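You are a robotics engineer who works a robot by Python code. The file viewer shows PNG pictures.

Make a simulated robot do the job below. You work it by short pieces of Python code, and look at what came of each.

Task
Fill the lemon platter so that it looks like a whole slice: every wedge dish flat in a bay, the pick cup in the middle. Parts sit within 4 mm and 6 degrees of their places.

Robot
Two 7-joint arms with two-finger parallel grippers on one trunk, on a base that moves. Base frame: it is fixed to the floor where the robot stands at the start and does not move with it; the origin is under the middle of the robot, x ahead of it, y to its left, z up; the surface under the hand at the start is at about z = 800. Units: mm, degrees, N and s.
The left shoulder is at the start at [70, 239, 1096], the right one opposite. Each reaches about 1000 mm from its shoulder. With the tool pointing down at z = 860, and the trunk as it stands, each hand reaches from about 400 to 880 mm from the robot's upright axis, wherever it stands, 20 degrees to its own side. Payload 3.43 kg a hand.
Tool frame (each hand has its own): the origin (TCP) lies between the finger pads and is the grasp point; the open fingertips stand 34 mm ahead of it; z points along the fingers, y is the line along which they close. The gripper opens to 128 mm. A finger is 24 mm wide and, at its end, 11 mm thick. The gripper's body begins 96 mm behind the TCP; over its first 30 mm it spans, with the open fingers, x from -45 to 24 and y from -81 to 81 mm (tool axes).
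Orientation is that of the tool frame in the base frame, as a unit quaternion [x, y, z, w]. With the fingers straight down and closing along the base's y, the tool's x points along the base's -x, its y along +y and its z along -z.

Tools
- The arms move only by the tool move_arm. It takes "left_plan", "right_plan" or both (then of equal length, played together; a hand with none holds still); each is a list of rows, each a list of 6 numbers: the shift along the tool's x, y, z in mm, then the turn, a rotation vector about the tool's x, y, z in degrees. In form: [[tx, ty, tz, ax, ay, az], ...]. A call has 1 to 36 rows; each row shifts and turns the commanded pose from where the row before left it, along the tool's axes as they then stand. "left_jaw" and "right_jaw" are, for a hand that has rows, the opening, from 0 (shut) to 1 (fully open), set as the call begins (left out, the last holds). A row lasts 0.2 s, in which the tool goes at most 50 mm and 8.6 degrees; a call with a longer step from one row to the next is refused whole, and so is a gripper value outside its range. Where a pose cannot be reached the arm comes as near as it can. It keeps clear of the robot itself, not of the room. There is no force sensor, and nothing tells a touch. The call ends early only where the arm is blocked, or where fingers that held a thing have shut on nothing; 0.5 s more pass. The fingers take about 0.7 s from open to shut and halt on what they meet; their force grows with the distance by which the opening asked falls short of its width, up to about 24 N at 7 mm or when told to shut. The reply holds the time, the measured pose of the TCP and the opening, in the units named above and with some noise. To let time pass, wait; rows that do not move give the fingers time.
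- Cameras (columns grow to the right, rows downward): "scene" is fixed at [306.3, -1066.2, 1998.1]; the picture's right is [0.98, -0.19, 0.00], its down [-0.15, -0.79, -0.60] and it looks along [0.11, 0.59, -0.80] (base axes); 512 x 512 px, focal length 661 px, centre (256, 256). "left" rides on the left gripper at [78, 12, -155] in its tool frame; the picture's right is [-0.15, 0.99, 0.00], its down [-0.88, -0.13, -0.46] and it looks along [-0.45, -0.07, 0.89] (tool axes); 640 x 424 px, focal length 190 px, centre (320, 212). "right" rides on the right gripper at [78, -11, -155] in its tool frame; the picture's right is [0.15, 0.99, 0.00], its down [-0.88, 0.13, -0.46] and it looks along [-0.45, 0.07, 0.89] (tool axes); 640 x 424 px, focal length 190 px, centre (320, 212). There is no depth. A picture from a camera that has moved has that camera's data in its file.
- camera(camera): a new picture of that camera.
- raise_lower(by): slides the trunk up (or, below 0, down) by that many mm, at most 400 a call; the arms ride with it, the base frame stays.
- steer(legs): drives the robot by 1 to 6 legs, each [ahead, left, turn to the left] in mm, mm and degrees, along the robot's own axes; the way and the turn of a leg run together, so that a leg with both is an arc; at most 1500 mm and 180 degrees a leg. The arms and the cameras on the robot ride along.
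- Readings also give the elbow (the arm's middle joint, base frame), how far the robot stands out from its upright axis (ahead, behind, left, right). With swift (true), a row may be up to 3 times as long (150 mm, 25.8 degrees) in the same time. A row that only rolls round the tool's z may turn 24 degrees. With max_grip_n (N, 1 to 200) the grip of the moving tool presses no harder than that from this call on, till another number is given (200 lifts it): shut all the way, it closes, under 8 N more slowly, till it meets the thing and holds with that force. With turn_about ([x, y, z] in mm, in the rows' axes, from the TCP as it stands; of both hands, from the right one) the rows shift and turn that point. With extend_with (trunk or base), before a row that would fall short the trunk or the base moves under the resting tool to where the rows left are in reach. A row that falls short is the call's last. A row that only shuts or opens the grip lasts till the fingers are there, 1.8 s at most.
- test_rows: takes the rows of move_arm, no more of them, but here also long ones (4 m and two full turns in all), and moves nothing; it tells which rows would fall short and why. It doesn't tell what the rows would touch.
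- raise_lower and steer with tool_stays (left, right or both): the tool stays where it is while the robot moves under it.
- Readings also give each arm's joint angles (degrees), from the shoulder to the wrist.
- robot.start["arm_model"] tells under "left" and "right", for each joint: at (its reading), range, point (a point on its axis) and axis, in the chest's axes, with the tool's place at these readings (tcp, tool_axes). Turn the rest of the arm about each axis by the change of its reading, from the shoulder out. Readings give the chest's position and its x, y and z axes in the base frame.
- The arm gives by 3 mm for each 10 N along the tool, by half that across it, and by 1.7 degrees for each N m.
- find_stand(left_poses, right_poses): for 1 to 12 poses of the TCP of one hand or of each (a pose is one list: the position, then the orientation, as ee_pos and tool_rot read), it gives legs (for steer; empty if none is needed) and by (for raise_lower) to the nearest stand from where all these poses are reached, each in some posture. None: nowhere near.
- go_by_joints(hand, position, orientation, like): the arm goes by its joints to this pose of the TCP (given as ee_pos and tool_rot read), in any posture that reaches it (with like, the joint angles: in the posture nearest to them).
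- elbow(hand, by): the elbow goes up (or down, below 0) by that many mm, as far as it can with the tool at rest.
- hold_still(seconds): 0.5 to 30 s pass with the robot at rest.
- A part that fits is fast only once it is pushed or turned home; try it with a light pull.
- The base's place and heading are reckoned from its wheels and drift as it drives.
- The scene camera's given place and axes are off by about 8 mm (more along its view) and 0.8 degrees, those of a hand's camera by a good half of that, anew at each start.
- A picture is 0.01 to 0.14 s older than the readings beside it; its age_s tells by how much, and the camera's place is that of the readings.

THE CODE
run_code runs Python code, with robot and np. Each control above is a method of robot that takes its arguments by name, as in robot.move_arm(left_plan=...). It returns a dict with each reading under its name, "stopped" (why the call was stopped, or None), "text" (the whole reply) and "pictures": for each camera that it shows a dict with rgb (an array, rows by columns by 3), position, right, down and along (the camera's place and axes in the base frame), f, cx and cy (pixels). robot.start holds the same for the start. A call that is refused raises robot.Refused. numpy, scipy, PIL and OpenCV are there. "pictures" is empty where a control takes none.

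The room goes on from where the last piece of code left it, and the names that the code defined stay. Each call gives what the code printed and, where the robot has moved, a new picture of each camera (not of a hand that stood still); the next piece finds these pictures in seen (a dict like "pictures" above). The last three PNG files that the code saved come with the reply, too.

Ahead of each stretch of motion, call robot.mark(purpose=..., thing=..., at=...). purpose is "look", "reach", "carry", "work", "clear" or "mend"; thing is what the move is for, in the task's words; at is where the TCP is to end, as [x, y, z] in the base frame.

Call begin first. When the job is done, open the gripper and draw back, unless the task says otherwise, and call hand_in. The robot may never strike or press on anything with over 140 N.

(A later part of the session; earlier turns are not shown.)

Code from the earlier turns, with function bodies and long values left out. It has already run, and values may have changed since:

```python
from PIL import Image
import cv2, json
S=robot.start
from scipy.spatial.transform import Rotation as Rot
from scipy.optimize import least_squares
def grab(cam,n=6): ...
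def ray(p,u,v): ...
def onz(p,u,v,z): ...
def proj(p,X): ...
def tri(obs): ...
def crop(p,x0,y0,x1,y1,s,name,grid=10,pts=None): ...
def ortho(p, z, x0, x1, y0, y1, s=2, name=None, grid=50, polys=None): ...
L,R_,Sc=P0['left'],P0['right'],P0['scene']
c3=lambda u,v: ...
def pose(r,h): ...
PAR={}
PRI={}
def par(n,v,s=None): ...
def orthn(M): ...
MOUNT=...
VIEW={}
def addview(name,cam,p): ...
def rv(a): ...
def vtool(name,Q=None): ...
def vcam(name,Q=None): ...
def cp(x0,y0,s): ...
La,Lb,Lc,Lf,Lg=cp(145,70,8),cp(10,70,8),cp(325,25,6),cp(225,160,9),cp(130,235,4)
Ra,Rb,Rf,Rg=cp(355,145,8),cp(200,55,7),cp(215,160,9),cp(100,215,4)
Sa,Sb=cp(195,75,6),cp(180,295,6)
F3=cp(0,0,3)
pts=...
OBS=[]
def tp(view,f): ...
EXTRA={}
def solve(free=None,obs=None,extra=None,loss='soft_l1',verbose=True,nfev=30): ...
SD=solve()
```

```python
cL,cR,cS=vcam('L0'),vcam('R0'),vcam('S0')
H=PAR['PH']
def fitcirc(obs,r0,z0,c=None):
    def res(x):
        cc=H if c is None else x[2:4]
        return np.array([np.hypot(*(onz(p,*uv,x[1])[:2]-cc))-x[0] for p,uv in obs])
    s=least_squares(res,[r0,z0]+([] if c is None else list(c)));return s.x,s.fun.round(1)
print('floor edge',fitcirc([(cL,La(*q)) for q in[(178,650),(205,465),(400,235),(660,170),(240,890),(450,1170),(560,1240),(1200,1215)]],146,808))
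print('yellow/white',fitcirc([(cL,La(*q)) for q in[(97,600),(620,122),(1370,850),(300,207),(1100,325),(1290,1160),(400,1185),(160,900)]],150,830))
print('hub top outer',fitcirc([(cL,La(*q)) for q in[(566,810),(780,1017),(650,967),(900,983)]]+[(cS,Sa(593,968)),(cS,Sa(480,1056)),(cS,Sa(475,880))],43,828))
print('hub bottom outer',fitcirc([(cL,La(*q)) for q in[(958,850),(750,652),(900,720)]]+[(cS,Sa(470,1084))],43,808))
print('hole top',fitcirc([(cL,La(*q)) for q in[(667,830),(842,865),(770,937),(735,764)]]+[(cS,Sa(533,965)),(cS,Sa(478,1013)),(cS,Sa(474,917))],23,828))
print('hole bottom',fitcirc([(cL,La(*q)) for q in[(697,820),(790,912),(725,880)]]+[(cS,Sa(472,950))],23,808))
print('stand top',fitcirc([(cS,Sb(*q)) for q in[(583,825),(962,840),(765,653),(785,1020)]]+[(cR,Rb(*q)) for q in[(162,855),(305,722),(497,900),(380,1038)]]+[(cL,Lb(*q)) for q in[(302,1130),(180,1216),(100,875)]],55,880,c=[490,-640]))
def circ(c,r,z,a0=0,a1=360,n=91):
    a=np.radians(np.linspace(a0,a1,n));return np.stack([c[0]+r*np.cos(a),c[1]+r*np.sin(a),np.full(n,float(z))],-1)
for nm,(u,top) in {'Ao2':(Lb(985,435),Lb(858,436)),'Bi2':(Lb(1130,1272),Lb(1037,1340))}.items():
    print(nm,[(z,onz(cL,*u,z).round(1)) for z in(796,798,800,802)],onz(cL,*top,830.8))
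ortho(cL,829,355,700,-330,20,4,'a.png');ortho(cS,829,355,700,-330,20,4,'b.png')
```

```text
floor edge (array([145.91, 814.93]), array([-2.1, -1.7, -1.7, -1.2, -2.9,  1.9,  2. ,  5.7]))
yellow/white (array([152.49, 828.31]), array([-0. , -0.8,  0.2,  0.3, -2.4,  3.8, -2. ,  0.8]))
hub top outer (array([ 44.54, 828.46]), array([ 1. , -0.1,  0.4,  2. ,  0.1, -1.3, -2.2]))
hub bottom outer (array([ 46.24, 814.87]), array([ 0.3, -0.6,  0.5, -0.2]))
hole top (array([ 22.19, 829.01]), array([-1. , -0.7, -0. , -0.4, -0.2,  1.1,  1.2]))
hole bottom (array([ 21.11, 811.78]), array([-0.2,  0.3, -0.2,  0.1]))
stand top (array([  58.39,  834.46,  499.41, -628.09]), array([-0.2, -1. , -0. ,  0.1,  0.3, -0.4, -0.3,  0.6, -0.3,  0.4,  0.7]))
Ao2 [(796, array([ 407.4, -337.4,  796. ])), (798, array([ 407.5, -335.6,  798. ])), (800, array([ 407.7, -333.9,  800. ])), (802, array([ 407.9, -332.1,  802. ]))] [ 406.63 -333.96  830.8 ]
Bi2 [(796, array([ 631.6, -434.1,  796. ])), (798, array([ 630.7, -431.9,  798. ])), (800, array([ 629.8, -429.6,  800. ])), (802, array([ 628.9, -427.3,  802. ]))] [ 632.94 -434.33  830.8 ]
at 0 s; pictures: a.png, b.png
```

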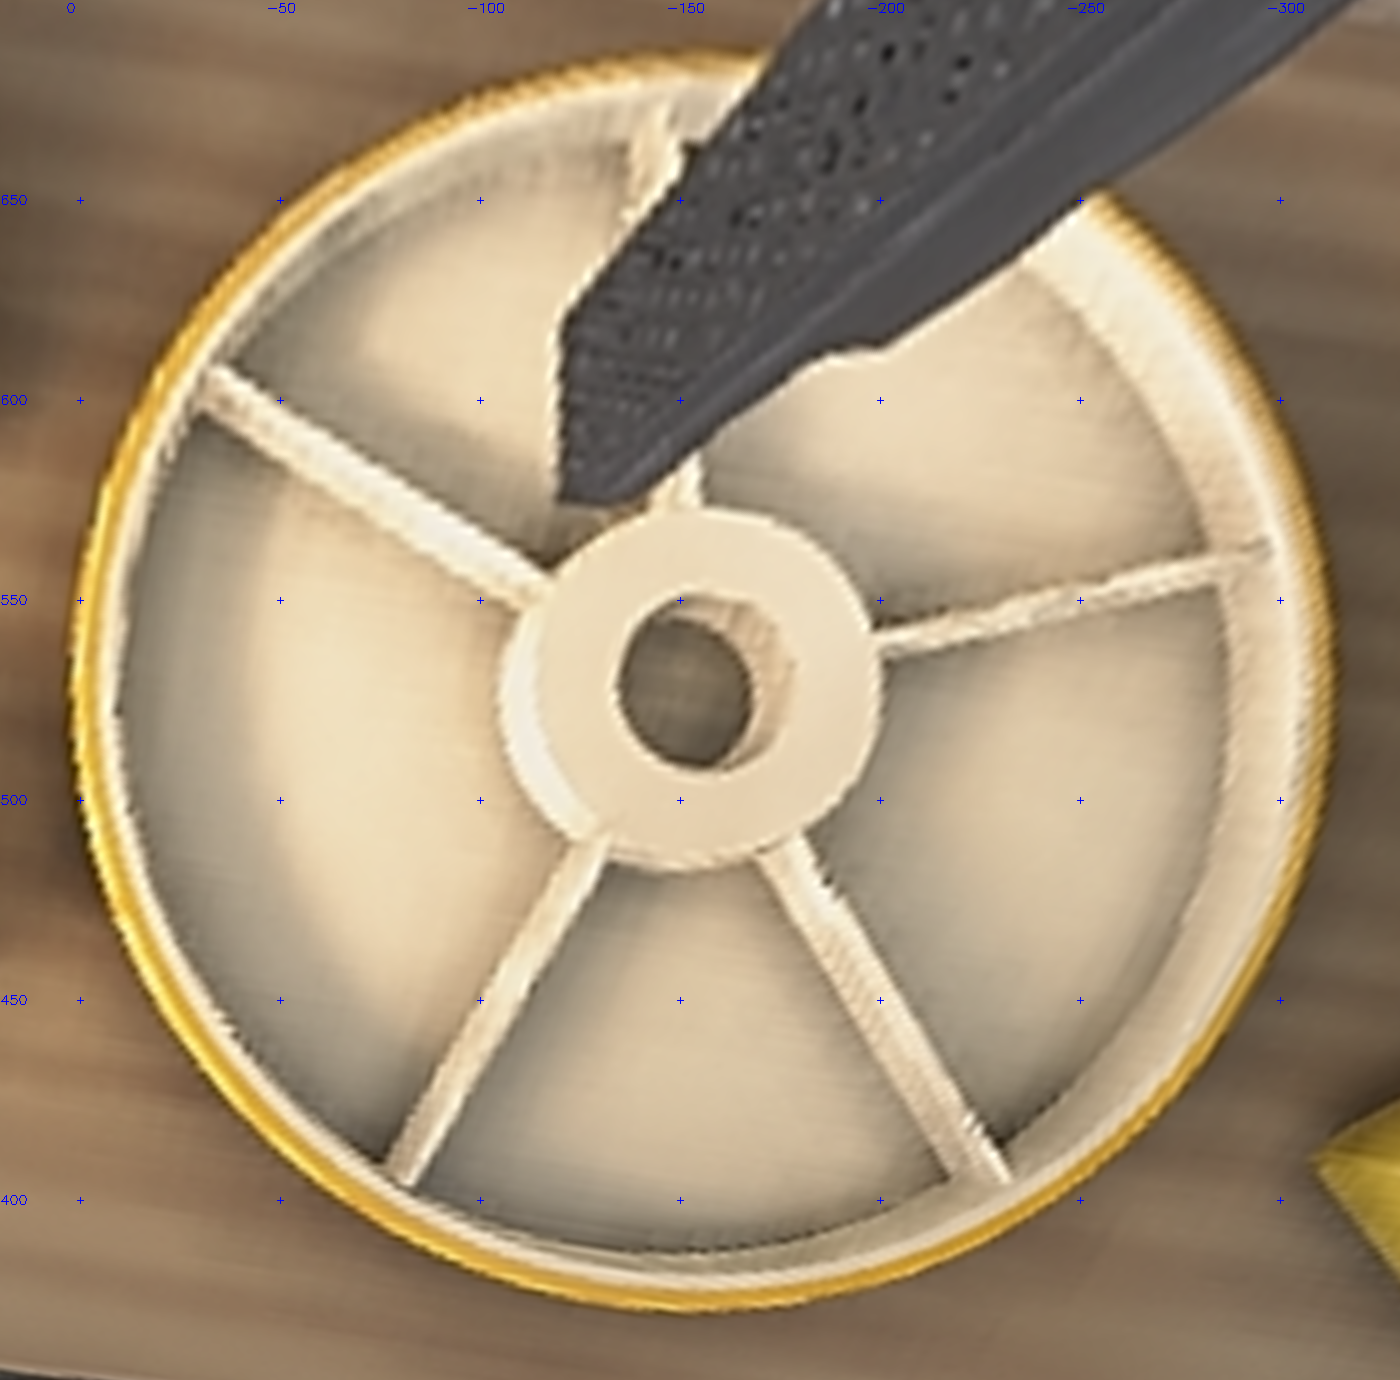

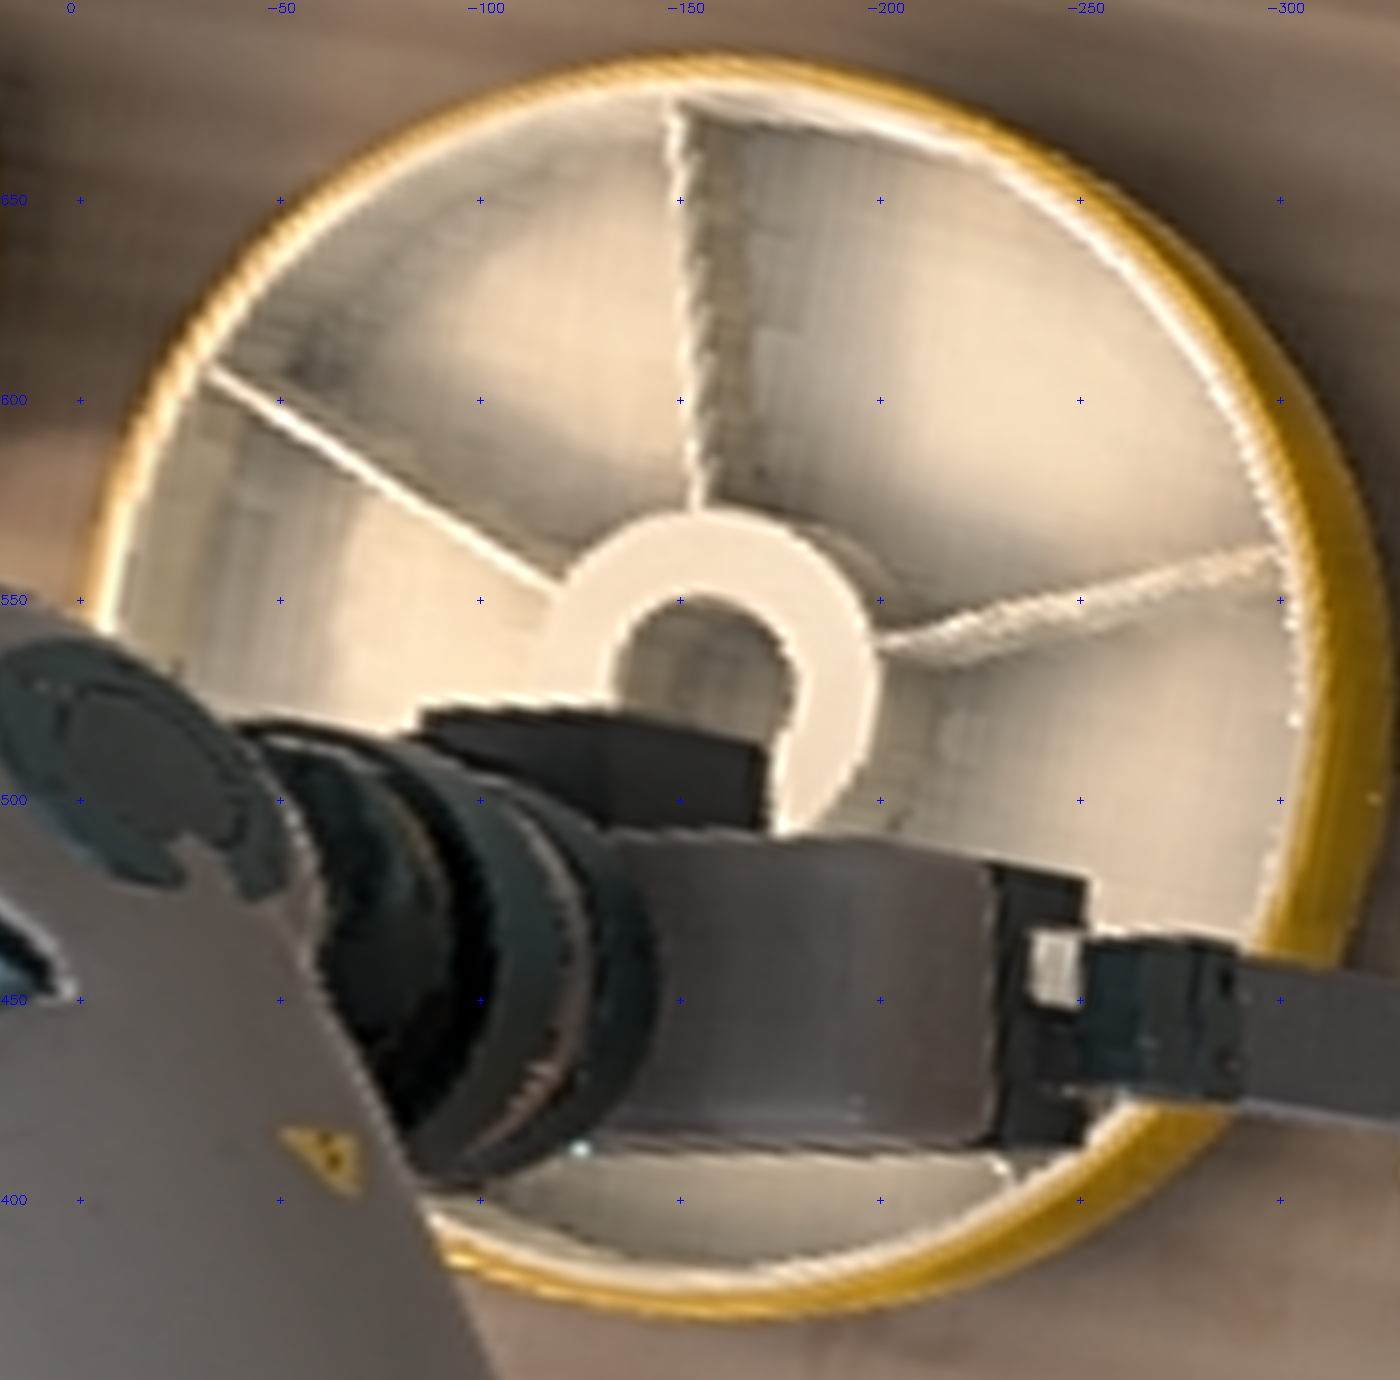

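```python
from scipy.ndimage import map_coordinates,gaussian_filter1d
par('shape',[46.5,143,4.5],3) # flat, outer radius, side offset
par('hd',32.5,3)
par('spk',[-148.3,149.4,57.5,3.6,-76.4],3)
par('pc',PAR['PH'],5)
par('prad',[22.2,44.3,146.5,152.3,157,1.5],2) # hole,hub,inner,white/yellow,outer,half spoke
par('pz',[12,30,30,2],3) # floor, hub/spoke top, rim top, outer bottom (above table)
BAY={'E':(1,0),'B':(2,1),'D':(3,2),'A':(4,3),'C':(0,4)}
def bay(d,Q=None):
    Q=Q or PAR;i,j=BAY[d];w=(Q['spk'][j]-Q['spk'][i])%360;return Q['spk'][i]+w/2,w/2
for d in 'ABCDE':
    i1,i2,o1,o2=[PAR['P'+d+k] for k in('i1','i2','o1','o2')]
    ax=o1+o2-i1-i2;ax/=np.linalg.norm(ax)
    par('D'+d,np.r_[(i1+i2)/2+ax*46.5,np.degrees(np.arctan2(ax[1],ax[0]))],10);par('a'+d,bay(d)[1],2)
def outline(d,s,Q=None,inset=0):
    Q=Q or PAR;di,Ro,g=Q['shape'];mid=(di+Ro)/2;di+=inset;Ro-=inset;g+=inset;a=np.radians(Q['a'+d][0])
    wi=di*np.tan(a)-g/np.cos(a);ao=a-np.arcsin(g/Ro)
    I=np.array([di,wi]);O=Ro*np.array([np.cos(ao),np.sin(ao)]);m=np.array([1,-1])
    s=np.asarray(s)%4;k=np.floor(s).astype(int);f=(s-k)[:,None]
    an=ao*(1-2*f[:,0])
    c=np.stack([I*m*(1-f)+I*f,I*(1-f)+O*f,Ro*np.stack([np.cos(an),np.sin(an)],-1),O*m*(1-f)+I*m*f])
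    return c[k,np.arange(len(s))]-[mid,0]   # clockwise seen from above
def Rz(a): a=np.radians(a);return np.array([[np.cos(a),-np.sin(a),0],[np.sin(a),np.cos(a),0],[0,0,1]])
def on_table(d): return lambda Q:(np.r_[Q['D'+d][:2],Q['zt']],Rz(Q['D'+d][2]))
def dishcurve(d,pf,top,inset=0):
    def f(Q,s):
        t,Rm=pf(Q);o=outline(d,s,Q,inset);return np.c_[o,np.full(len(o),Q['hd'][0]*top)]@Rm.T+t
    return f
def feats(v):
    V=VIEW[v]
    if 'Y' not in V:
        im=V['p']['rgb'].astype(float);V['Y']=(im[...,0]+im[...,1])/2-im[...,2];V['Lu']=im@[.299,.587,.114];V['Bl']=im[...,2]
        V['M']=cv2.dilate(cv2.morphologyEx((((im[...,0]-im[...,2])<11)&(im.mean(-1)<190)).astype(np.uint8),cv2.MORPH_OPEN,np.ones((3,3))),np.ones((5,5)))
    return V
EDG={}
def measure(key,v,curve,s,ch,sign,w=2.5,thr=6,sig=.5,keep=None):
    # normal n = left-hand side of travel seen from above (outward for a clockwise curve); sign=-1: feature falls along n
    V=feats(v);c=vcam(v);s=np.asarray(s,float)
    EXTRA.pop(key,None);EDG.pop(key,None)
    if len(s)==0: return
    X=curve(PAR,s);u=proj(c,X);T=proj(c,curve(PAR,s+1e-3))-u;T/=np.linalg.norm(T,axis=1)[:,None]
    n=np.stack([T[:,1],-T[:,0]],-1)
    ts=np.arange(-w-1.5,w+1.51,.125)
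    pp=u[:,None]+n[:,None]*ts[None,:,None]
    Hh,Ww=V['Y'].shape
    ok=((X-c['position'])@c['along']>20)&(pp[...,0].min(1)>2)&(pp[...,0].max(1)<Ww-3)&(pp[...,1].min(1)>2)&(pp[...,1].max(1)<Hh-3)
    if keep is not None: ok&=keep(X,c)
    pr=np.mean([map_coordinates(V[ch],[pp[...,1]+k*T[:,1:2],pp[...,0]+k*T[:,0:1]],order=1,mode='nearest') for k in(-1,0,1)],0)
    ok&=map_coordinates(V['M'],[pp[...,1],pp[...,0]],order=0,mode='nearest')[:,8:-8].max(1)==0
    g=sign*gaussian_filter1d(pr,5,axis=1,order=1)*8
    g[:,np.abs(ts)>w]=-1e9;i=g.argmax(1);ok&=(g.max(1)>thr)&(np.abs(ts[i])<w-.1)
    if ok.sum()==0: return
    e=(u+n*ts[i][:,None])[ok];n=n[ok];s=s[ok]
    EXTRA[key]=lambda Q,gc:((proj(gc(v),curve(Q,s))-e)*n).sum(1)/sig
    EDG[key]=(v,e,curve,s,sig)
SS=np.concatenate([np.linspace(.15,.85,6),1+np.linspace(.1,.9,9),2+np.linspace(.06,.94,16),3+np.linspace(.1,.9,9)])
SF=np.concatenate([[0,1],2+np.linspace(0,1,21),[4]])
def hull(c,d,pf):
    X=np.vstack([dishcurve(d,pf,t)(PAR,SF) for t in(0,1)])
    if ((X-c['position'])@c['along']).min()<10: return None
    return cv2.convexHull(proj(c,X).astype(np.float32))
def notbehind(occ,m=4):
    def k(X,c):
        u=proj(c,X);ok=np.ones(len(u),bool)
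        for d,pf in occ:
            hh=hull(c,d,pf)
            if hh is not None: ok&=np.array([cv2.pointPolygonTest(hh,(float(a),float(b)),True)<-m for a,b in u])
        return ok
    return k
def meas_dish(v,d,pf,w=2.5,occ=(),keep=None,bottom=True,sig=.5):
    c=vcam(v);ct=dishcurve(d,pf,1);X=ct(PAR,SS);T=ct(PAR,SS+1e-3)-X;N=np.cross(pf(PAR)[1][:,2],T);N/=np.linalg.norm(N,axis=1)[:,None]
    facing=((c['position']-X)*N).sum(1)
    k0=notbehind(occ);k=k0 if keep is None else (lambda X,c:k0(X,c)&keep(X,c))
    measure((v,d,'t'),v,ct,SS[facing<0],'Y',-1,w,keep=k,sig=sig)
    measure((v,d,'b'),v,dishcurve(d,pf,0),SS[facing>=0] if bottom else [],'Y',-1,w,keep=k,sig=sig)
def pcirc(ri,zi,pk=''):
    def f(Q,s):
        a=-np.radians(s);r=Q['prad'][ri];c=Q['pc'+pk];return np.stack([c[0]+r*np.cos(a),c[1]+r*np.sin(a),np.full(len(a),Q['zt'][0]+Q['pz'][zi])],-1)
    return f
def pspoke(k,side,zi,pk=''):
    def f(Q,s):
        c=Q['pc'+pk];a=np.radians(Q['spk'][k]+(c[2] if len(c)>2 else 0));e=np.array([np.cos(a),np.sin(a)]);n=np.array([-e[1],e[0]])
        return np.c_[c[:2]+s[:,None]*e+side*Q['prad'][5]*n,np.full(len(s),Q['zt'][0]+Q['pz'][zi])]
    return f
def meas_platter(v,w=2.5,occ=(),pk='',keep=None):
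    c=vcam(v);k0=notbehind(occ);k=k0 if keep is None else (lambda X,c:k0(X,c)&keep(X,c));o=c['position'][:2]-PAR['pc'+pk][:2]
    def fac(s,r):
        a=-np.radians(s);return o[0]*np.cos(a)+o[1]*np.sin(a)-r
    s=np.arange(0,360,6.);rad=PAR['prad']
    f=fac(s,rad[4])
    measure((v,'P','ot'),v,pcirc(4,2,pk),s[f<0],'Y',-1,w,keep=k,sig=.7);measure((v,'P','ob'),v,pcirc(4,3,pk),s[f>=0],'Y',-1,w,keep=k,sig=.7)
    measure((v,'P','yw'),v,pcirc(3,2,pk),s,'Bl',-1,w,keep=k,thr=12)
    f=fac(s,rad[2]);far=np.abs((-s[:,None]-PAR['spk']+180)%360-180).min(1)>8
    measure((v,'P','if'),v,pcirc(2,0,pk),s[(f<-20)&far],'Lu',1,w,keep=k,sig=.7);measure((v,'P','it'),v,pcirc(2,2,pk),s[(f>20)&far],'Lu',1,w,keep=k)
    s=np.arange(0,360,10.);f=fac(s,rad[1]);far=np.abs((-s[:,None]-PAR['spk']+180)%360-180).min(1)>14
    measure((v,'P','ht'),v,pcirc(1,1,pk),s[(f<0)&far],'Lu',-1,w,keep=k);measure((v,'P','hb'),v,pcirc(1,0,pk),s[(f>0)&far] if VIEW[v]['cam']!='scene' else [],'Lu',-1,w,keep=k,sig=.7)
    s=np.arange(0,360,15.);f=fac(s,rad[0])
    measure((v,'P','lt'),v,pcirc(0,1,pk),s[f>0],'Lu',1,w,keep=k)
    s=np.arange(58,138,7.)
    for i in range(5):
        a=np.radians(PAR['spk'][i]);sd=-o[0]*np.sin(a)+o[1]*np.cos(a);sg=1 if sd>0 else -1
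        measure((v,'P','st',i),v,pspoke(i,-sg,1,pk),s,'Lu',sg,w,keep=k)
def show(v,box,s,name,extra=()):
    c=vcam(v);x0,y0,x1,y1=box
    im=np.ascontiguousarray(cv2.resize(c['rgb'][y0:y1,x0:x1],None,fx=s,fy=s,interpolation=cv2.INTER_CUBIC))
    f=lambda u:(((u-[x0,y0]+.5)*s-.5)*16).astype(np.int32)
    for k,(vv,e,cu,ss,sig) in EDG.items():
        if vv!=v: continue
        for q in f(e): cv2.circle(im,tuple(map(int,q)),32,(0,0,255),-1,cv2.LINE_AA,4)
        for q in f(proj(c,cu(PAR,ss))): cv2.circle(im,tuple(map(int,q)),20,(255,0,0),-1,cv2.LINE_AA,4)
    for X in extra: cv2.polylines(im,[f(proj(c,X))],False,(0,200,0),1,cv2.LINE_AA,4)
    Image.fromarray(im).save(name)
import time
for it in range(2):
    t0=time.time()
    for v in('L0','R0','S0'):
        for d in 'ABCDE': meas_dish(v,d,on_table(d),occ=[(e,on_table(e)) for e in 'ABCDE' if e!=d])
        meas_platter(v)
    SD=solve(nfev=6);print(time.time()-t0)
def rep(ns):
    for n in ns: print(n,PAR[n],SD.get(n))
rep([n for n in PAR if n[0]!='P']);print({d:np.round(bay(d),2) for d in 'ABCDE'})
show('L0',(10,70,490,260),4,'a.png');show('R0',(280,110,560,295),6,'b.png');show('S0',(195,85,385,400),4,'c.png')
```

```text
rms 0.6026126127684004 1330
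3.7232706546783447
rms 0.5983605851331157 1326
3.289804220199585
mp_left [-1.77 -4.25  2.75] [0.42 0.29 0.55]
mr_left [ 0.02 -0.39  0.23] [0.11 0.09 0.08]
mp_right [-2.21  2.64 -6.09] [0.43 0.32 0.57]
mr_right [-0.12  0.34 -0.15] [0.11 0.09 0.08]
mp_scene [ 4.34 -9.15 -2.67] [2.2  1.63 2.35]
mr_scene [ 0.5   0.   -0.56] [0.07 0.09 0.09]
vp_L0 [-0.19 -0.11 -0.38] [0.46 0.48 0.43]
vr_L0 [-0.04  0.    0.05] [0.07 0.09 0.08]
vp_R0 [0.2  0.14 0.39] [0.46 0.48 0.43]
vr_R0 [-0.04  0.01  0.04] [0.08 0.09 0.09]
zd [831.17] [1.]
zs [828.19] [1.11]
zh [828.64] [1.51]
zt [801.19] [1.]
fw [11.2] [0.19]
fo [75.18] [0.89]
scr [  20.78 -101.22   29.96   54.55] [1.39 1.43 0.74 1.34]
led [  22.06    6.67 -125.7 ] [1.6  0.22 1.01]
shape [ 45.7  143.87   3.61] [1.18 1.13 0.78]
hd [29.91] [0.33]
spk [-148.82  149.14   57.67    3.74  -76.89] [0.17 0.18 0.16 0.4  0.19]
pc [ 528.81 -156.04] [0.57 0.43]
prad [ 21.24  45.26 146.83 152.1  157.21   2.54] [0.31 0.32 0.29 0.26 0.29 0.25]
pz [10.92 26.2  28.54  6.3 ] [0.56 0.59 0.32 0.85]
DA [ 386.9  -421.25   -1.51] [0.61 0.55 0.2 ]
aA [39.96] [0.22]
DB [ 575.72 -465.45 -107.21] [0.74 0.62 0.2 ]
aB [46.16] [0.24]
DC [ 479.88  123.09 -169.59] [0.69 0.76 0.25]
aC [36.1] [0.22]
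DD [647.85 101.07 -96.65] [0.84 0.77 0.37]
aD [27.15] [0.26]
DE [665.07 254.47  66.06] [0.99 1.1  0.47]
aE [30.9] [0.27]
{'A': array([-36.58,  40.31]), 'B': array([103.4 ,  45.74]), 'C': array([-112.86,   35.97]), 'D': array([30.7 , 26.96]), 'E': array([180.16,  31.02])}
at 0 s; pictures: a.png, b.png, c.png
```

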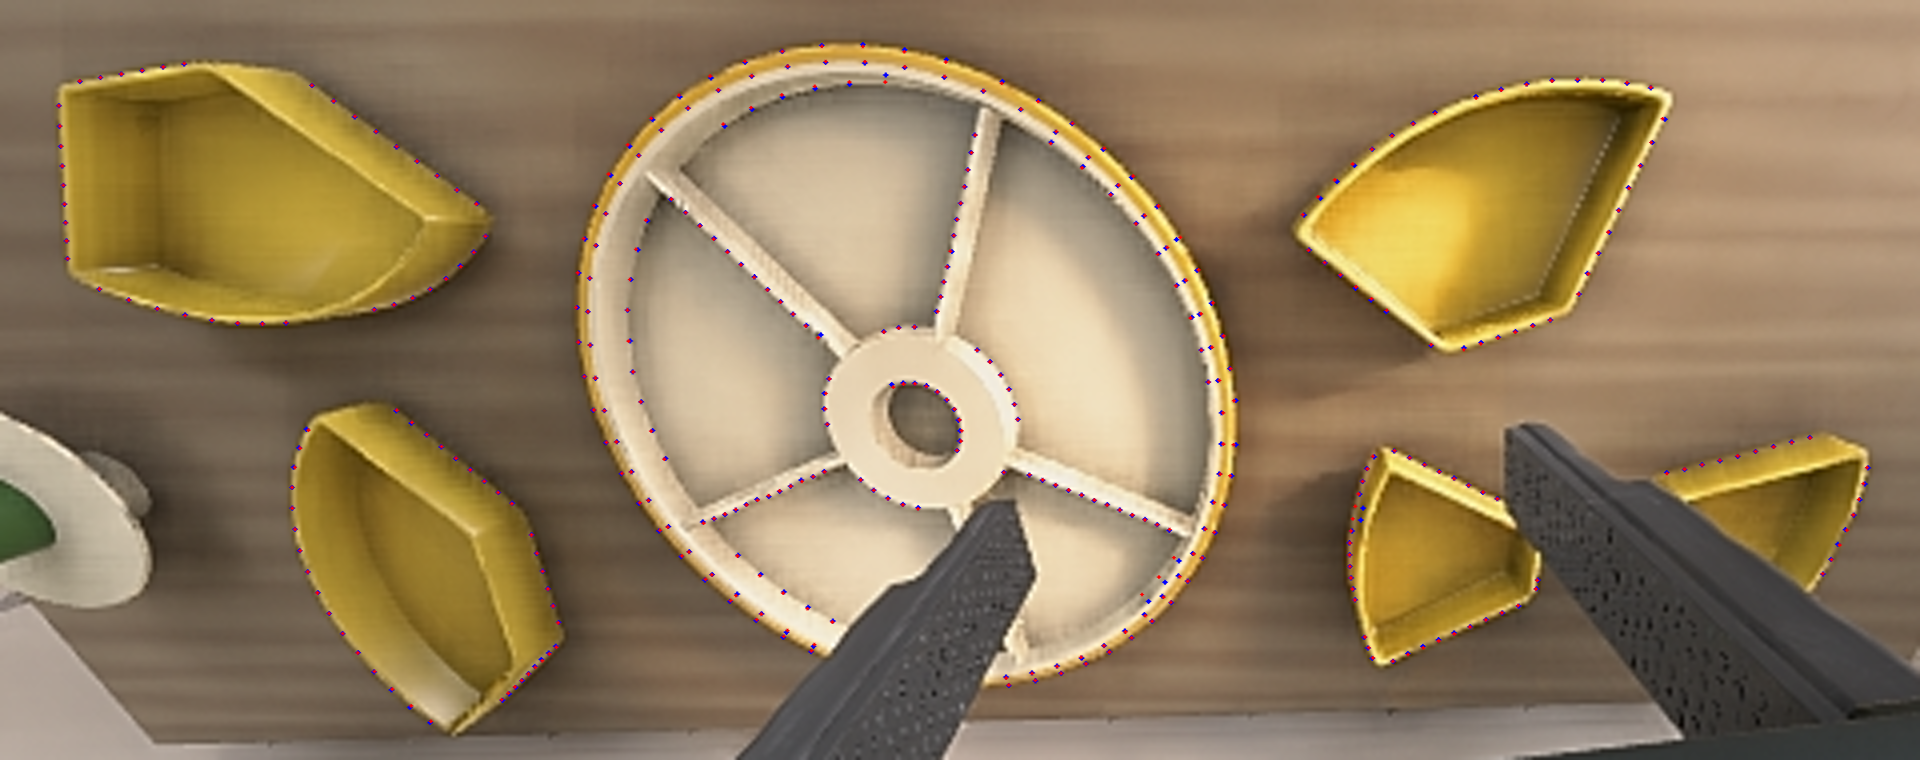

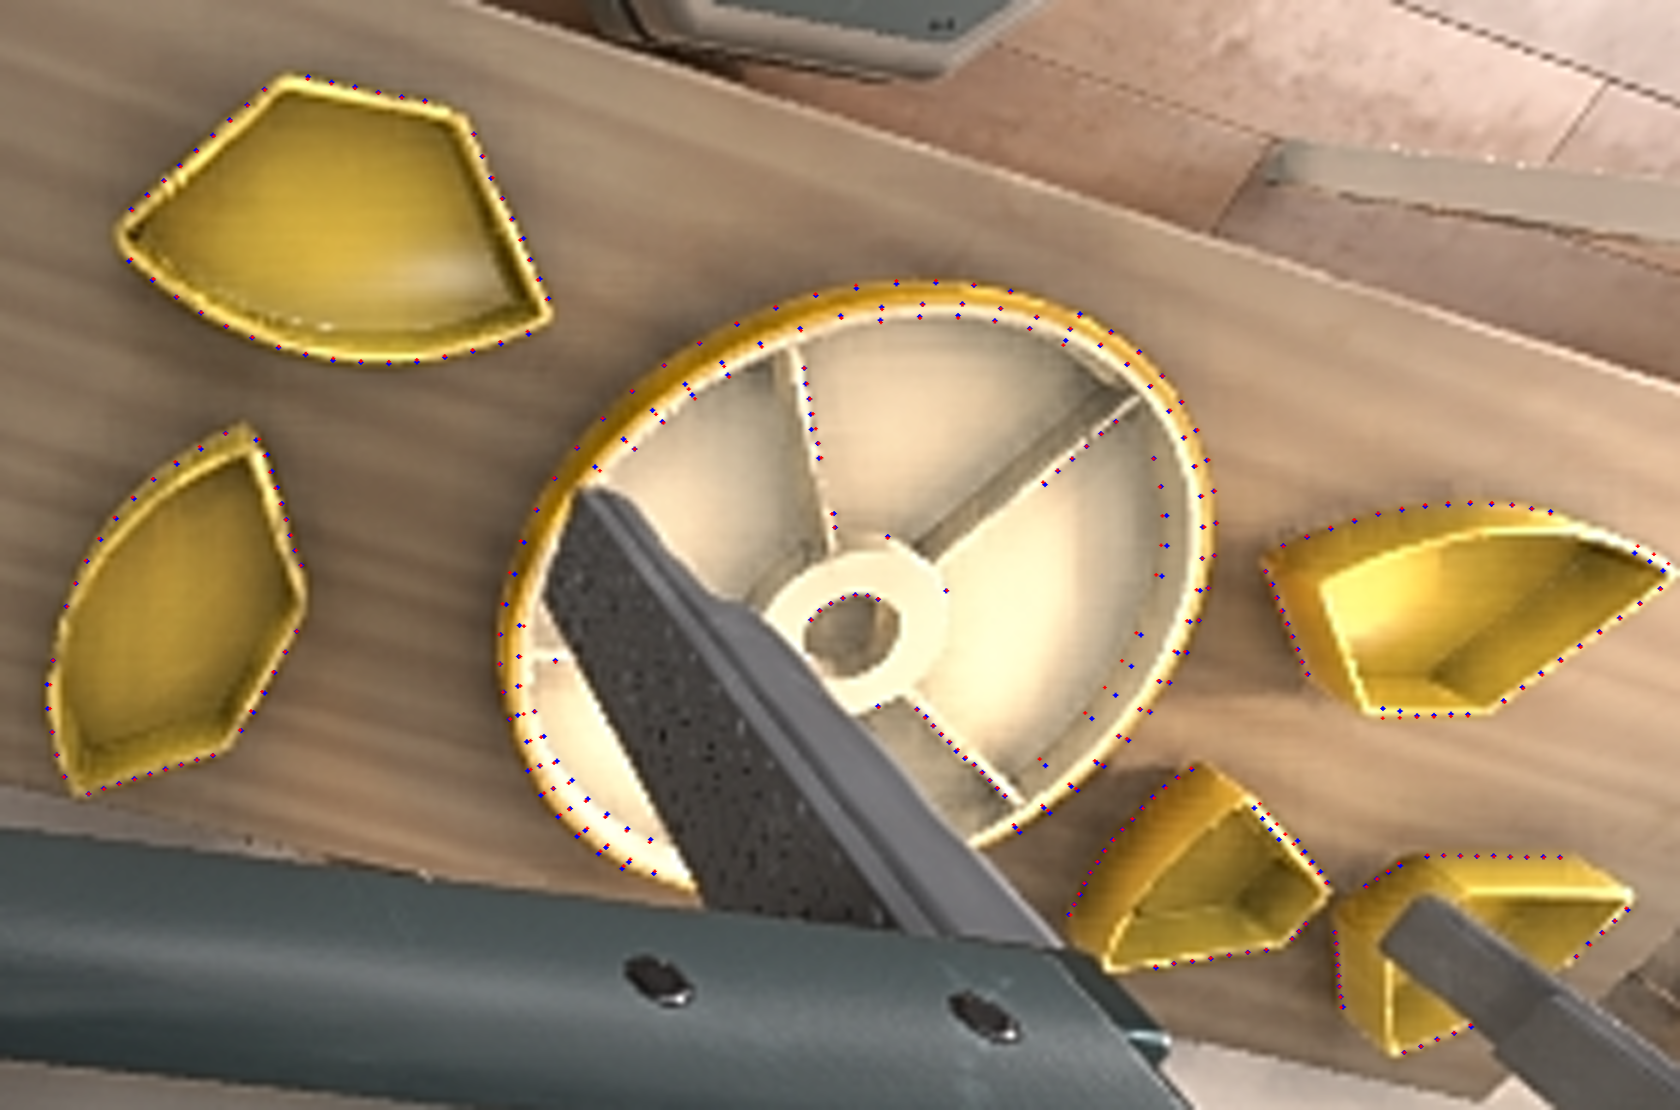

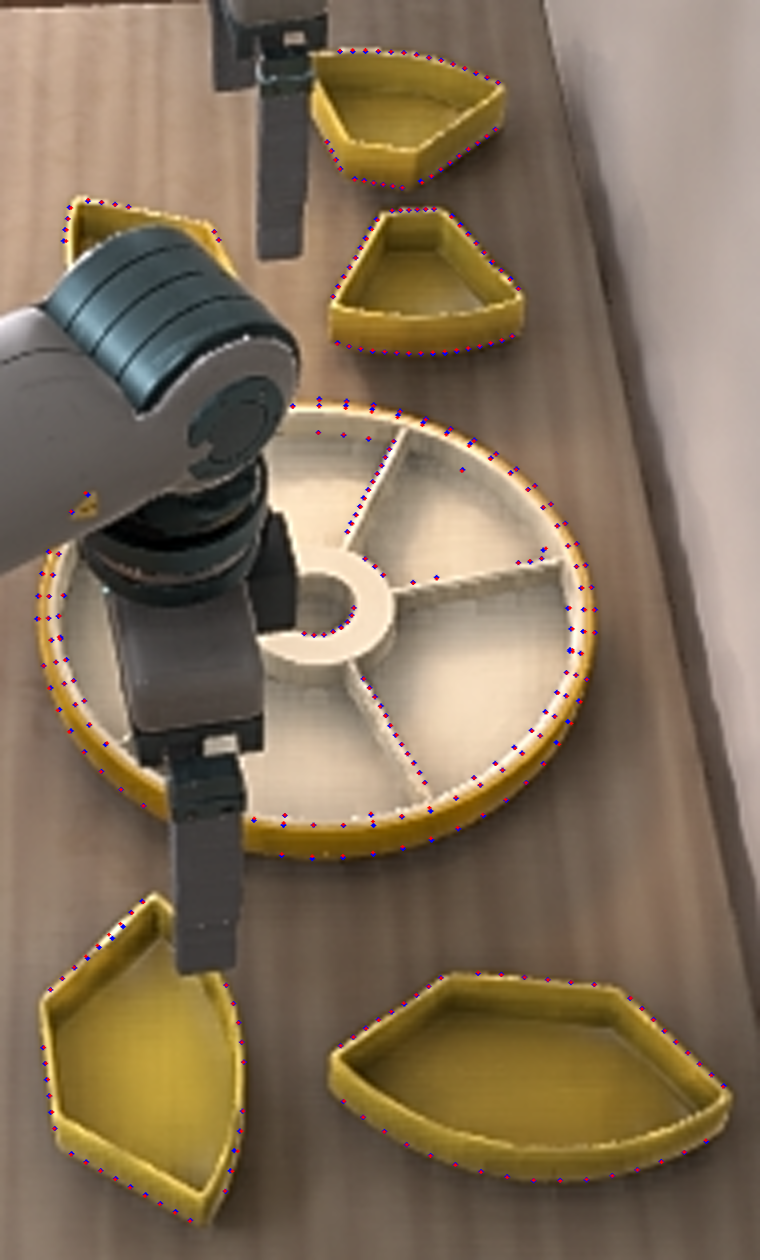

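```python
R0=np.diag([-1.,1,-1])
def RT(psi): return Rz(psi)@R0
def rows_from(t,Rm,poses):
    rows=[]
    for p,R2 in poses:
        p=np.array(p,float);rows.append(np.r_[Rm.T@(p-t),Rot.from_matrix(Rm.T@R2).as_rotvec(degrees=True)].tolist());t,Rm=p,R2
    return rows
def seat(d,Q=None,pk=''):
    Q=Q or PAR;c=Q['pc'+pk];a=bay(d,Q)[0]+(c[2] if len(c)>2 else 0);m=95.3
    return c[:2]+m*np.array([np.cos(np.radians(a)),np.sin(np.radians(a))]),a
for d in 'ABCDE':print(d,seat(d))
def testseq(h,seq):
    t,Rm=pose(S,h);poses=[];last=(t,0)
    for p,psi in seq:
        n=int(abs(psi-last[1])//80)+1
        for k in range(1,n+1): poses.append((last[0]+(np.array(p)-last[0])*k/n,RT(last[1]+(psi-last[1])*k/n)))
        last=(np.array(p),psi)
    r=robot.test_rows(**{h+'_plan':rows_from(t,Rm,poses)});print(h,len(poses),r['text'])
def pp(d,a,b):
    p=PAR['D'+d][:2];q=seat(d)[0]
    return [([*p,910],a),([*p,855],a),([*p,910],a),([*q,910],b),([*q,866],b),([*q,910],b)]
testseq('left',pp('E',-24,90)+pp('D',-6.6,120.7)+pp('C',100.4,157))
testseq('right',pp('A',88.5,53.4)+pp('B',162.8,13.4)+[([499,-628,960],0),([499,-628,890],0),([499,-628,930],0),([529,-156,930],0),([529,-156,880],0)])
cL,cR,cS=vcam('L0'),vcam('R0'),vcam('S0')
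print('skirting',onz(cL,*Lc(1175,833),0),onz(cL,*Lc(1360,827),0),onz(cR,*F3(560,435),0),onz(cR,*F3(630,447),0))
print('cup',fitcirc([(cS,Sb(*q)) for q in[(708,770),(857,775),(780,706),(785,836)]],20,880,c=[499,-628]))
for z in(834,838):print(onz(cS,*Sb(777,893),z),onz(cS,*Sb(704,825),z),onz(cL,*Lb(112,1075),z),onz(cL,*Lb(10,965),z))
for z in(870,875,880,885):print(onz(cS,*Sb(782.5,771),z))
for i in range(3):
    p=robot.camera(camera='left')['pictures']['left'];print(p['position'],p['along'].tolist())
```

```text
A (array([ 605.35, -212.83]), np.float64(-36.575418669663655))
B (array([506.72, -63.34]), np.float64(103.40454569533634))
C (array([ 491.8 , -243.86]), np.float64(-112.85516472900194))
D (array([ 610.76, -107.39]), np.float64(30.702097886679823))
E (array([ 433.51, -156.31]), np.float64(180.1618142600089))
left 21 every row is in reach
right 20 right hand would fall short: row 13, 14, 15, 16 (row 13: joint 1, 2 at its end (1 is at the shoulder); short by 77.0 mm and 28.0 degrees; another posture of the arm reaches the last pose; with extend_with the robot looks for a place from which the rows are in reach)
skirting [ 905.07 1215.42    0.  ] [ 927.79 1402.69    0.  ] [  624.69 -1289.06     0.  ] [  627.72 -1143.66     0.  ]
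cup (array([    0.  ,  1995.46,   310.64, -1075.36]), array([ 0.,  0., -0., -0.]))
[ 495.36 -647.29  834.  ] [ 478.31 -622.36  834.  ] [ 515.58 -623.36  834.  ] [ 484.53 -622.78  834.  ]
[ 494.73 -648.77  838.  ] [ 477.74 -623.92  838.  ] [ 514.82 -616.25  838.  ] [ 484.11 -615.68  838.  ]
[ 499.9  -624.14  870.  ]
[ 499.06 -626.14  875.  ]
[ 498.22 -628.15  880.  ]
[ 497.38 -630.15  885.  ]
[ 444.8   24.3 1199.1] [0.4491, -0.0656, -0.891]
[ 444.8   24.3 1199.1] [0.4491, -0.0656, -0.891]
[ 444.8   24.3 1199.1] [0.4491, -0.0656, -0.891]
at 0 s; pictures: scene
```

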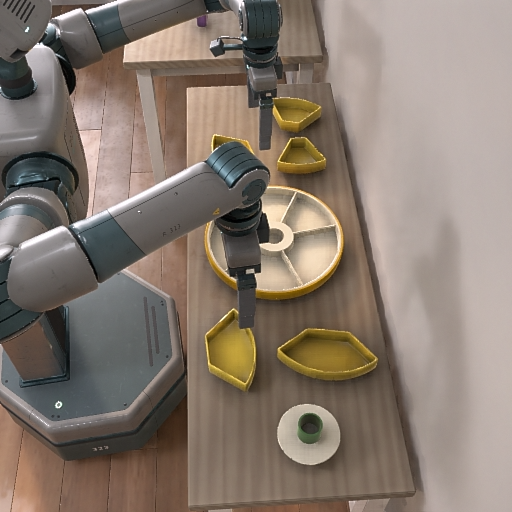

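```python
CMD={h:[VIEW[v]['t'].copy(),VIEW[v]['R'].copy(),0.] for h,v in(('left','L0'),('right','R0'))}
LOG=[]
def bez(P,n=400):
    from math import comb
    P=np.array(P,float);k=len(P)-1;t=np.linspace(0,1,n)[:,None]
    return sum(comb(k,i)*t**i*(1-t)**(k-i)*P[i] for i in range(k+1))
def rounded(W,rad):
    # W: rows of x,y,z,psi ; corners rounded with quadratic curves
    W=np.array(W,float);out=[W[:1]]
    for i in range(1,len(W)-1):
        a,b=W[i-1]-W[i],W[i+1]-W[i];la,lb=np.linalg.norm(a[:3]),np.linalg.norm(b[:3]);r=rad[i-1]
        out.append(bez([W[i]+a*min(r[0]/la,1 if i==1 else .5),W[i],W[i]+b*min(r[1]/lb,1 if i==len(W)-2 else .5)],40))
    out.append(W[-1:]);return np.vstack(out)
def timed(C,vmax=40,wmax=8.3,ramp=2.5):
    d=np.diff(C,axis=0);ds=np.maximum(np.linalg.norm(d[:,:3]*[1,1,1.6],axis=1)/vmax,np.abs(d[:,3])/wmax)+1e-9
    s=np.r_[0,np.cumsum(ds)]
    for n in range(1,80):
        k=np.arange(n);v=np.minimum(1,np.minimum(k+.7,n-k-.4)/ramp)
        if v.sum()>=s[-1]:break
    q=np.cumsum(v)/v.sum()*s[-1]
    return np.stack([np.interp(q,s,C[:,j]) for j in range(4)],-1)
def plan(h,W,rad=(),**k):
    t,Rm,psi=CMD[h];T=timed(rounded([np.r_[t,psi]]+list(W),rad),**k)
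    return rows_from(t,Rm,[(q[:3],RT(q[3])) for q in T]),T[-1]
def yaw(Rm): M=Rm@R0.T;return np.degrees(np.arctan2(M[1,0],M[0,0]))
def status(h,r):
    t,Rm=pose(r,h);print(h,'stopped:',r['stopped'],'t',r['clock'],'pos',t,'err',t-CMD[h][0],'roterr',Rot.from_matrix(Rm@CMD[h][1].T).as_rotvec(degrees=True),'gap',r[h+'_finger_gap'],'\n  joints',r[h+'_joint angles'],'elbow',r[h+'_elbow'],'base',r['robot x, y, heading'],'chest',r['chest position'])
def go(h,W,rad=(),jaw=None,**k):
    rows,e=plan(h,W,rad,**k);kw={h+'_plan':rows}
    if jaw is not None: kw[h+'_jaw']=jaw/128
    r=robot.move_arm(**kw);CMD[h]=[e[:3].copy(),RT(e[3]),e[3]];LOG.append((h,r));print(len(rows),'rows');status(h,r);return r
def jaws(h,gap,**kw):
    r=robot.move_arm(**{h+'_plan':[[0]*6],h+'_jaw':gap/128},**kw);LOG.append((h,r));status(h,r);return r
p=PAR['DE']
robot.mark(purpose='reach',thing='wedge dish',at=[p[0],p[1],855])
r=go('left',[[p[0],p[1],945,p[2]-90],[p[0],p[1],885,p[2]-90]],[(120,50)],jaw=118)
print(r['pictures'].keys())
```

```text
13 rows
left stopped: None t 3.8 pos [662.7 256.9 887. ] err [-2.37  2.43  2.  ] roterr [ 0.2  -0.16  0.15] gap 118.1 
  joints [90.3, 40.3, -85.9, 90.3, -90.1, 94.1, -153.9] elbow [416.9, 493.3, 1100.2] base [-1.2, -2.0, 0.0] chest [3.6, -0.8, 1095.5]
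dict_keys([])
at 4 s; pictures: scene, left
```

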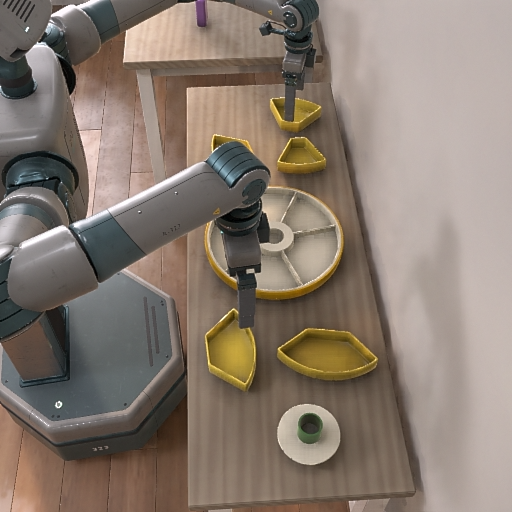

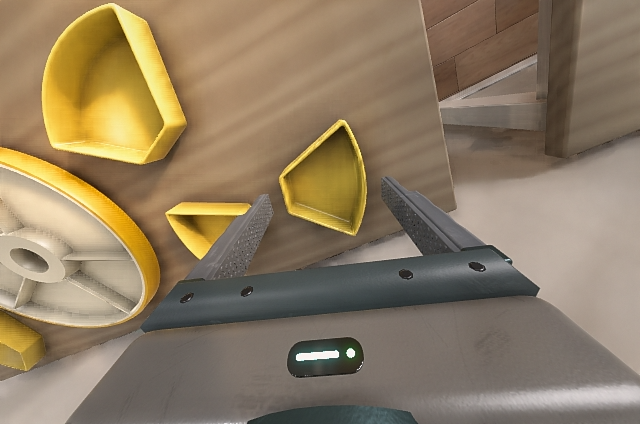

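```python
addview('L1','left',grab('left',4));print(VIEW['L1']['t'],yaw(VIEW['L1']['R']),Rot.from_matrix(VIEW['L1']['R']@CMD['left'][1].T).as_rotvec(degrees=True),CMD['left'][0],seen['left']['position'],VIEW['L1']['p']['position'])
for it in range(2):
    for d in 'CDE': meas_dish('L1',d,on_table(d),w=3.5-it,occ=[(e,on_table(e)) for e in 'CDE' if e!=d])
    meas_platter('L1',w=3.5-it)
    SD=solve(nfev=6)
rep([n for n in PAR if n[0]!='P'])
show('L1',(0,0,440,340),4,'a.png')
```

```text
[664.04 254.55 885.85] -23.863761968384345 [ 0.19 -0.24  0.07] [665.07 254.47 885.  ] [ 596.7  296.1 1040.7] [ 596.7  296.1 1040.7]
rms 0.6386070247127663 1573
rms 0.6317621038938085 1579
mp_left [-1.93 -4.32  2.6 ] [0.36 0.25 0.54]
mr_left [ 0.09 -0.39  0.26] [0.08 0.07 0.07]
mp_right [-2.33  2.77 -6.12] [0.4  0.31 0.56]
mr_right [-0.09  0.31 -0.14] [0.1  0.09 0.08]
mp_scene [ 3.97 -9.26 -3.03] [2.1  1.31 2.15]
mr_scene [ 0.49  0.02 -0.52] [0.06 0.08 0.08]
vp_L0 [ 0.04 -0.31 -1.15] [0.36 0.35 0.35]
vr_L0 [ 0.01 -0.05  0.07] [0.06 0.08 0.07]
vp_R0 [ 0.08 -0.06  0.05] [0.46 0.46 0.42]
vr_R0 [-0.05 -0.    0.04] [0.08 0.09 0.08]
zd [830.55] [0.75]
zs [827.55] [0.94]
zh [827.99] [1.39]
zt [800.66] [0.72]
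fw [11.2] [0.19]
fo [75.12] [0.83]
scr [  21.13 -101.71   29.71   54.1 ] [1.35 1.39 0.72 1.3 ]
led [  22.53    6.59 -126.08] [1.53 0.21 0.97]
shape [ 45.99 144.07   3.67] [1.01 0.97 0.63]
hd [29.8] [0.28]
spk [-148.83  149.36   57.84    3.56  -76.41] [0.16 0.16 0.14 0.26 0.12]
pc [ 528.82 -156.28] [0.45 0.34]
prad [ 21.55  44.8  147.09 151.96 157.01   1.66] [0.22 0.26 0.2  0.17 0.21 0.16]
pz [11.61 27.27 28.5   4.32] [0.4  0.31 0.24 0.37]
DA [ 386.79 -421.47   -1.55] [0.59 0.53 0.2 ]
aA [39.93] [0.18]
DB [ 575.59 -465.81 -107.25] [0.66 0.56 0.19]
aB [46.13] [0.2]
DC [ 480.12  122.6  -169.97] [0.46 0.41 0.14]
aC [36.13] [0.16]
DD [648.25 100.51 -96.63] [0.52 0.42 0.3 ]
aD [27.03] [0.2]
DE [665.23 254.32  66.35] [0.56 0.48 0.21]
aE [31.03] [0.18]
vp_L1 [-0.11  0.42  1.11] [0.42 0.44 0.37]
vr_L1 [-0.06  0.08  0.03] [0.07 0.08 0.07]
at 4 s; pictures: a.png
```

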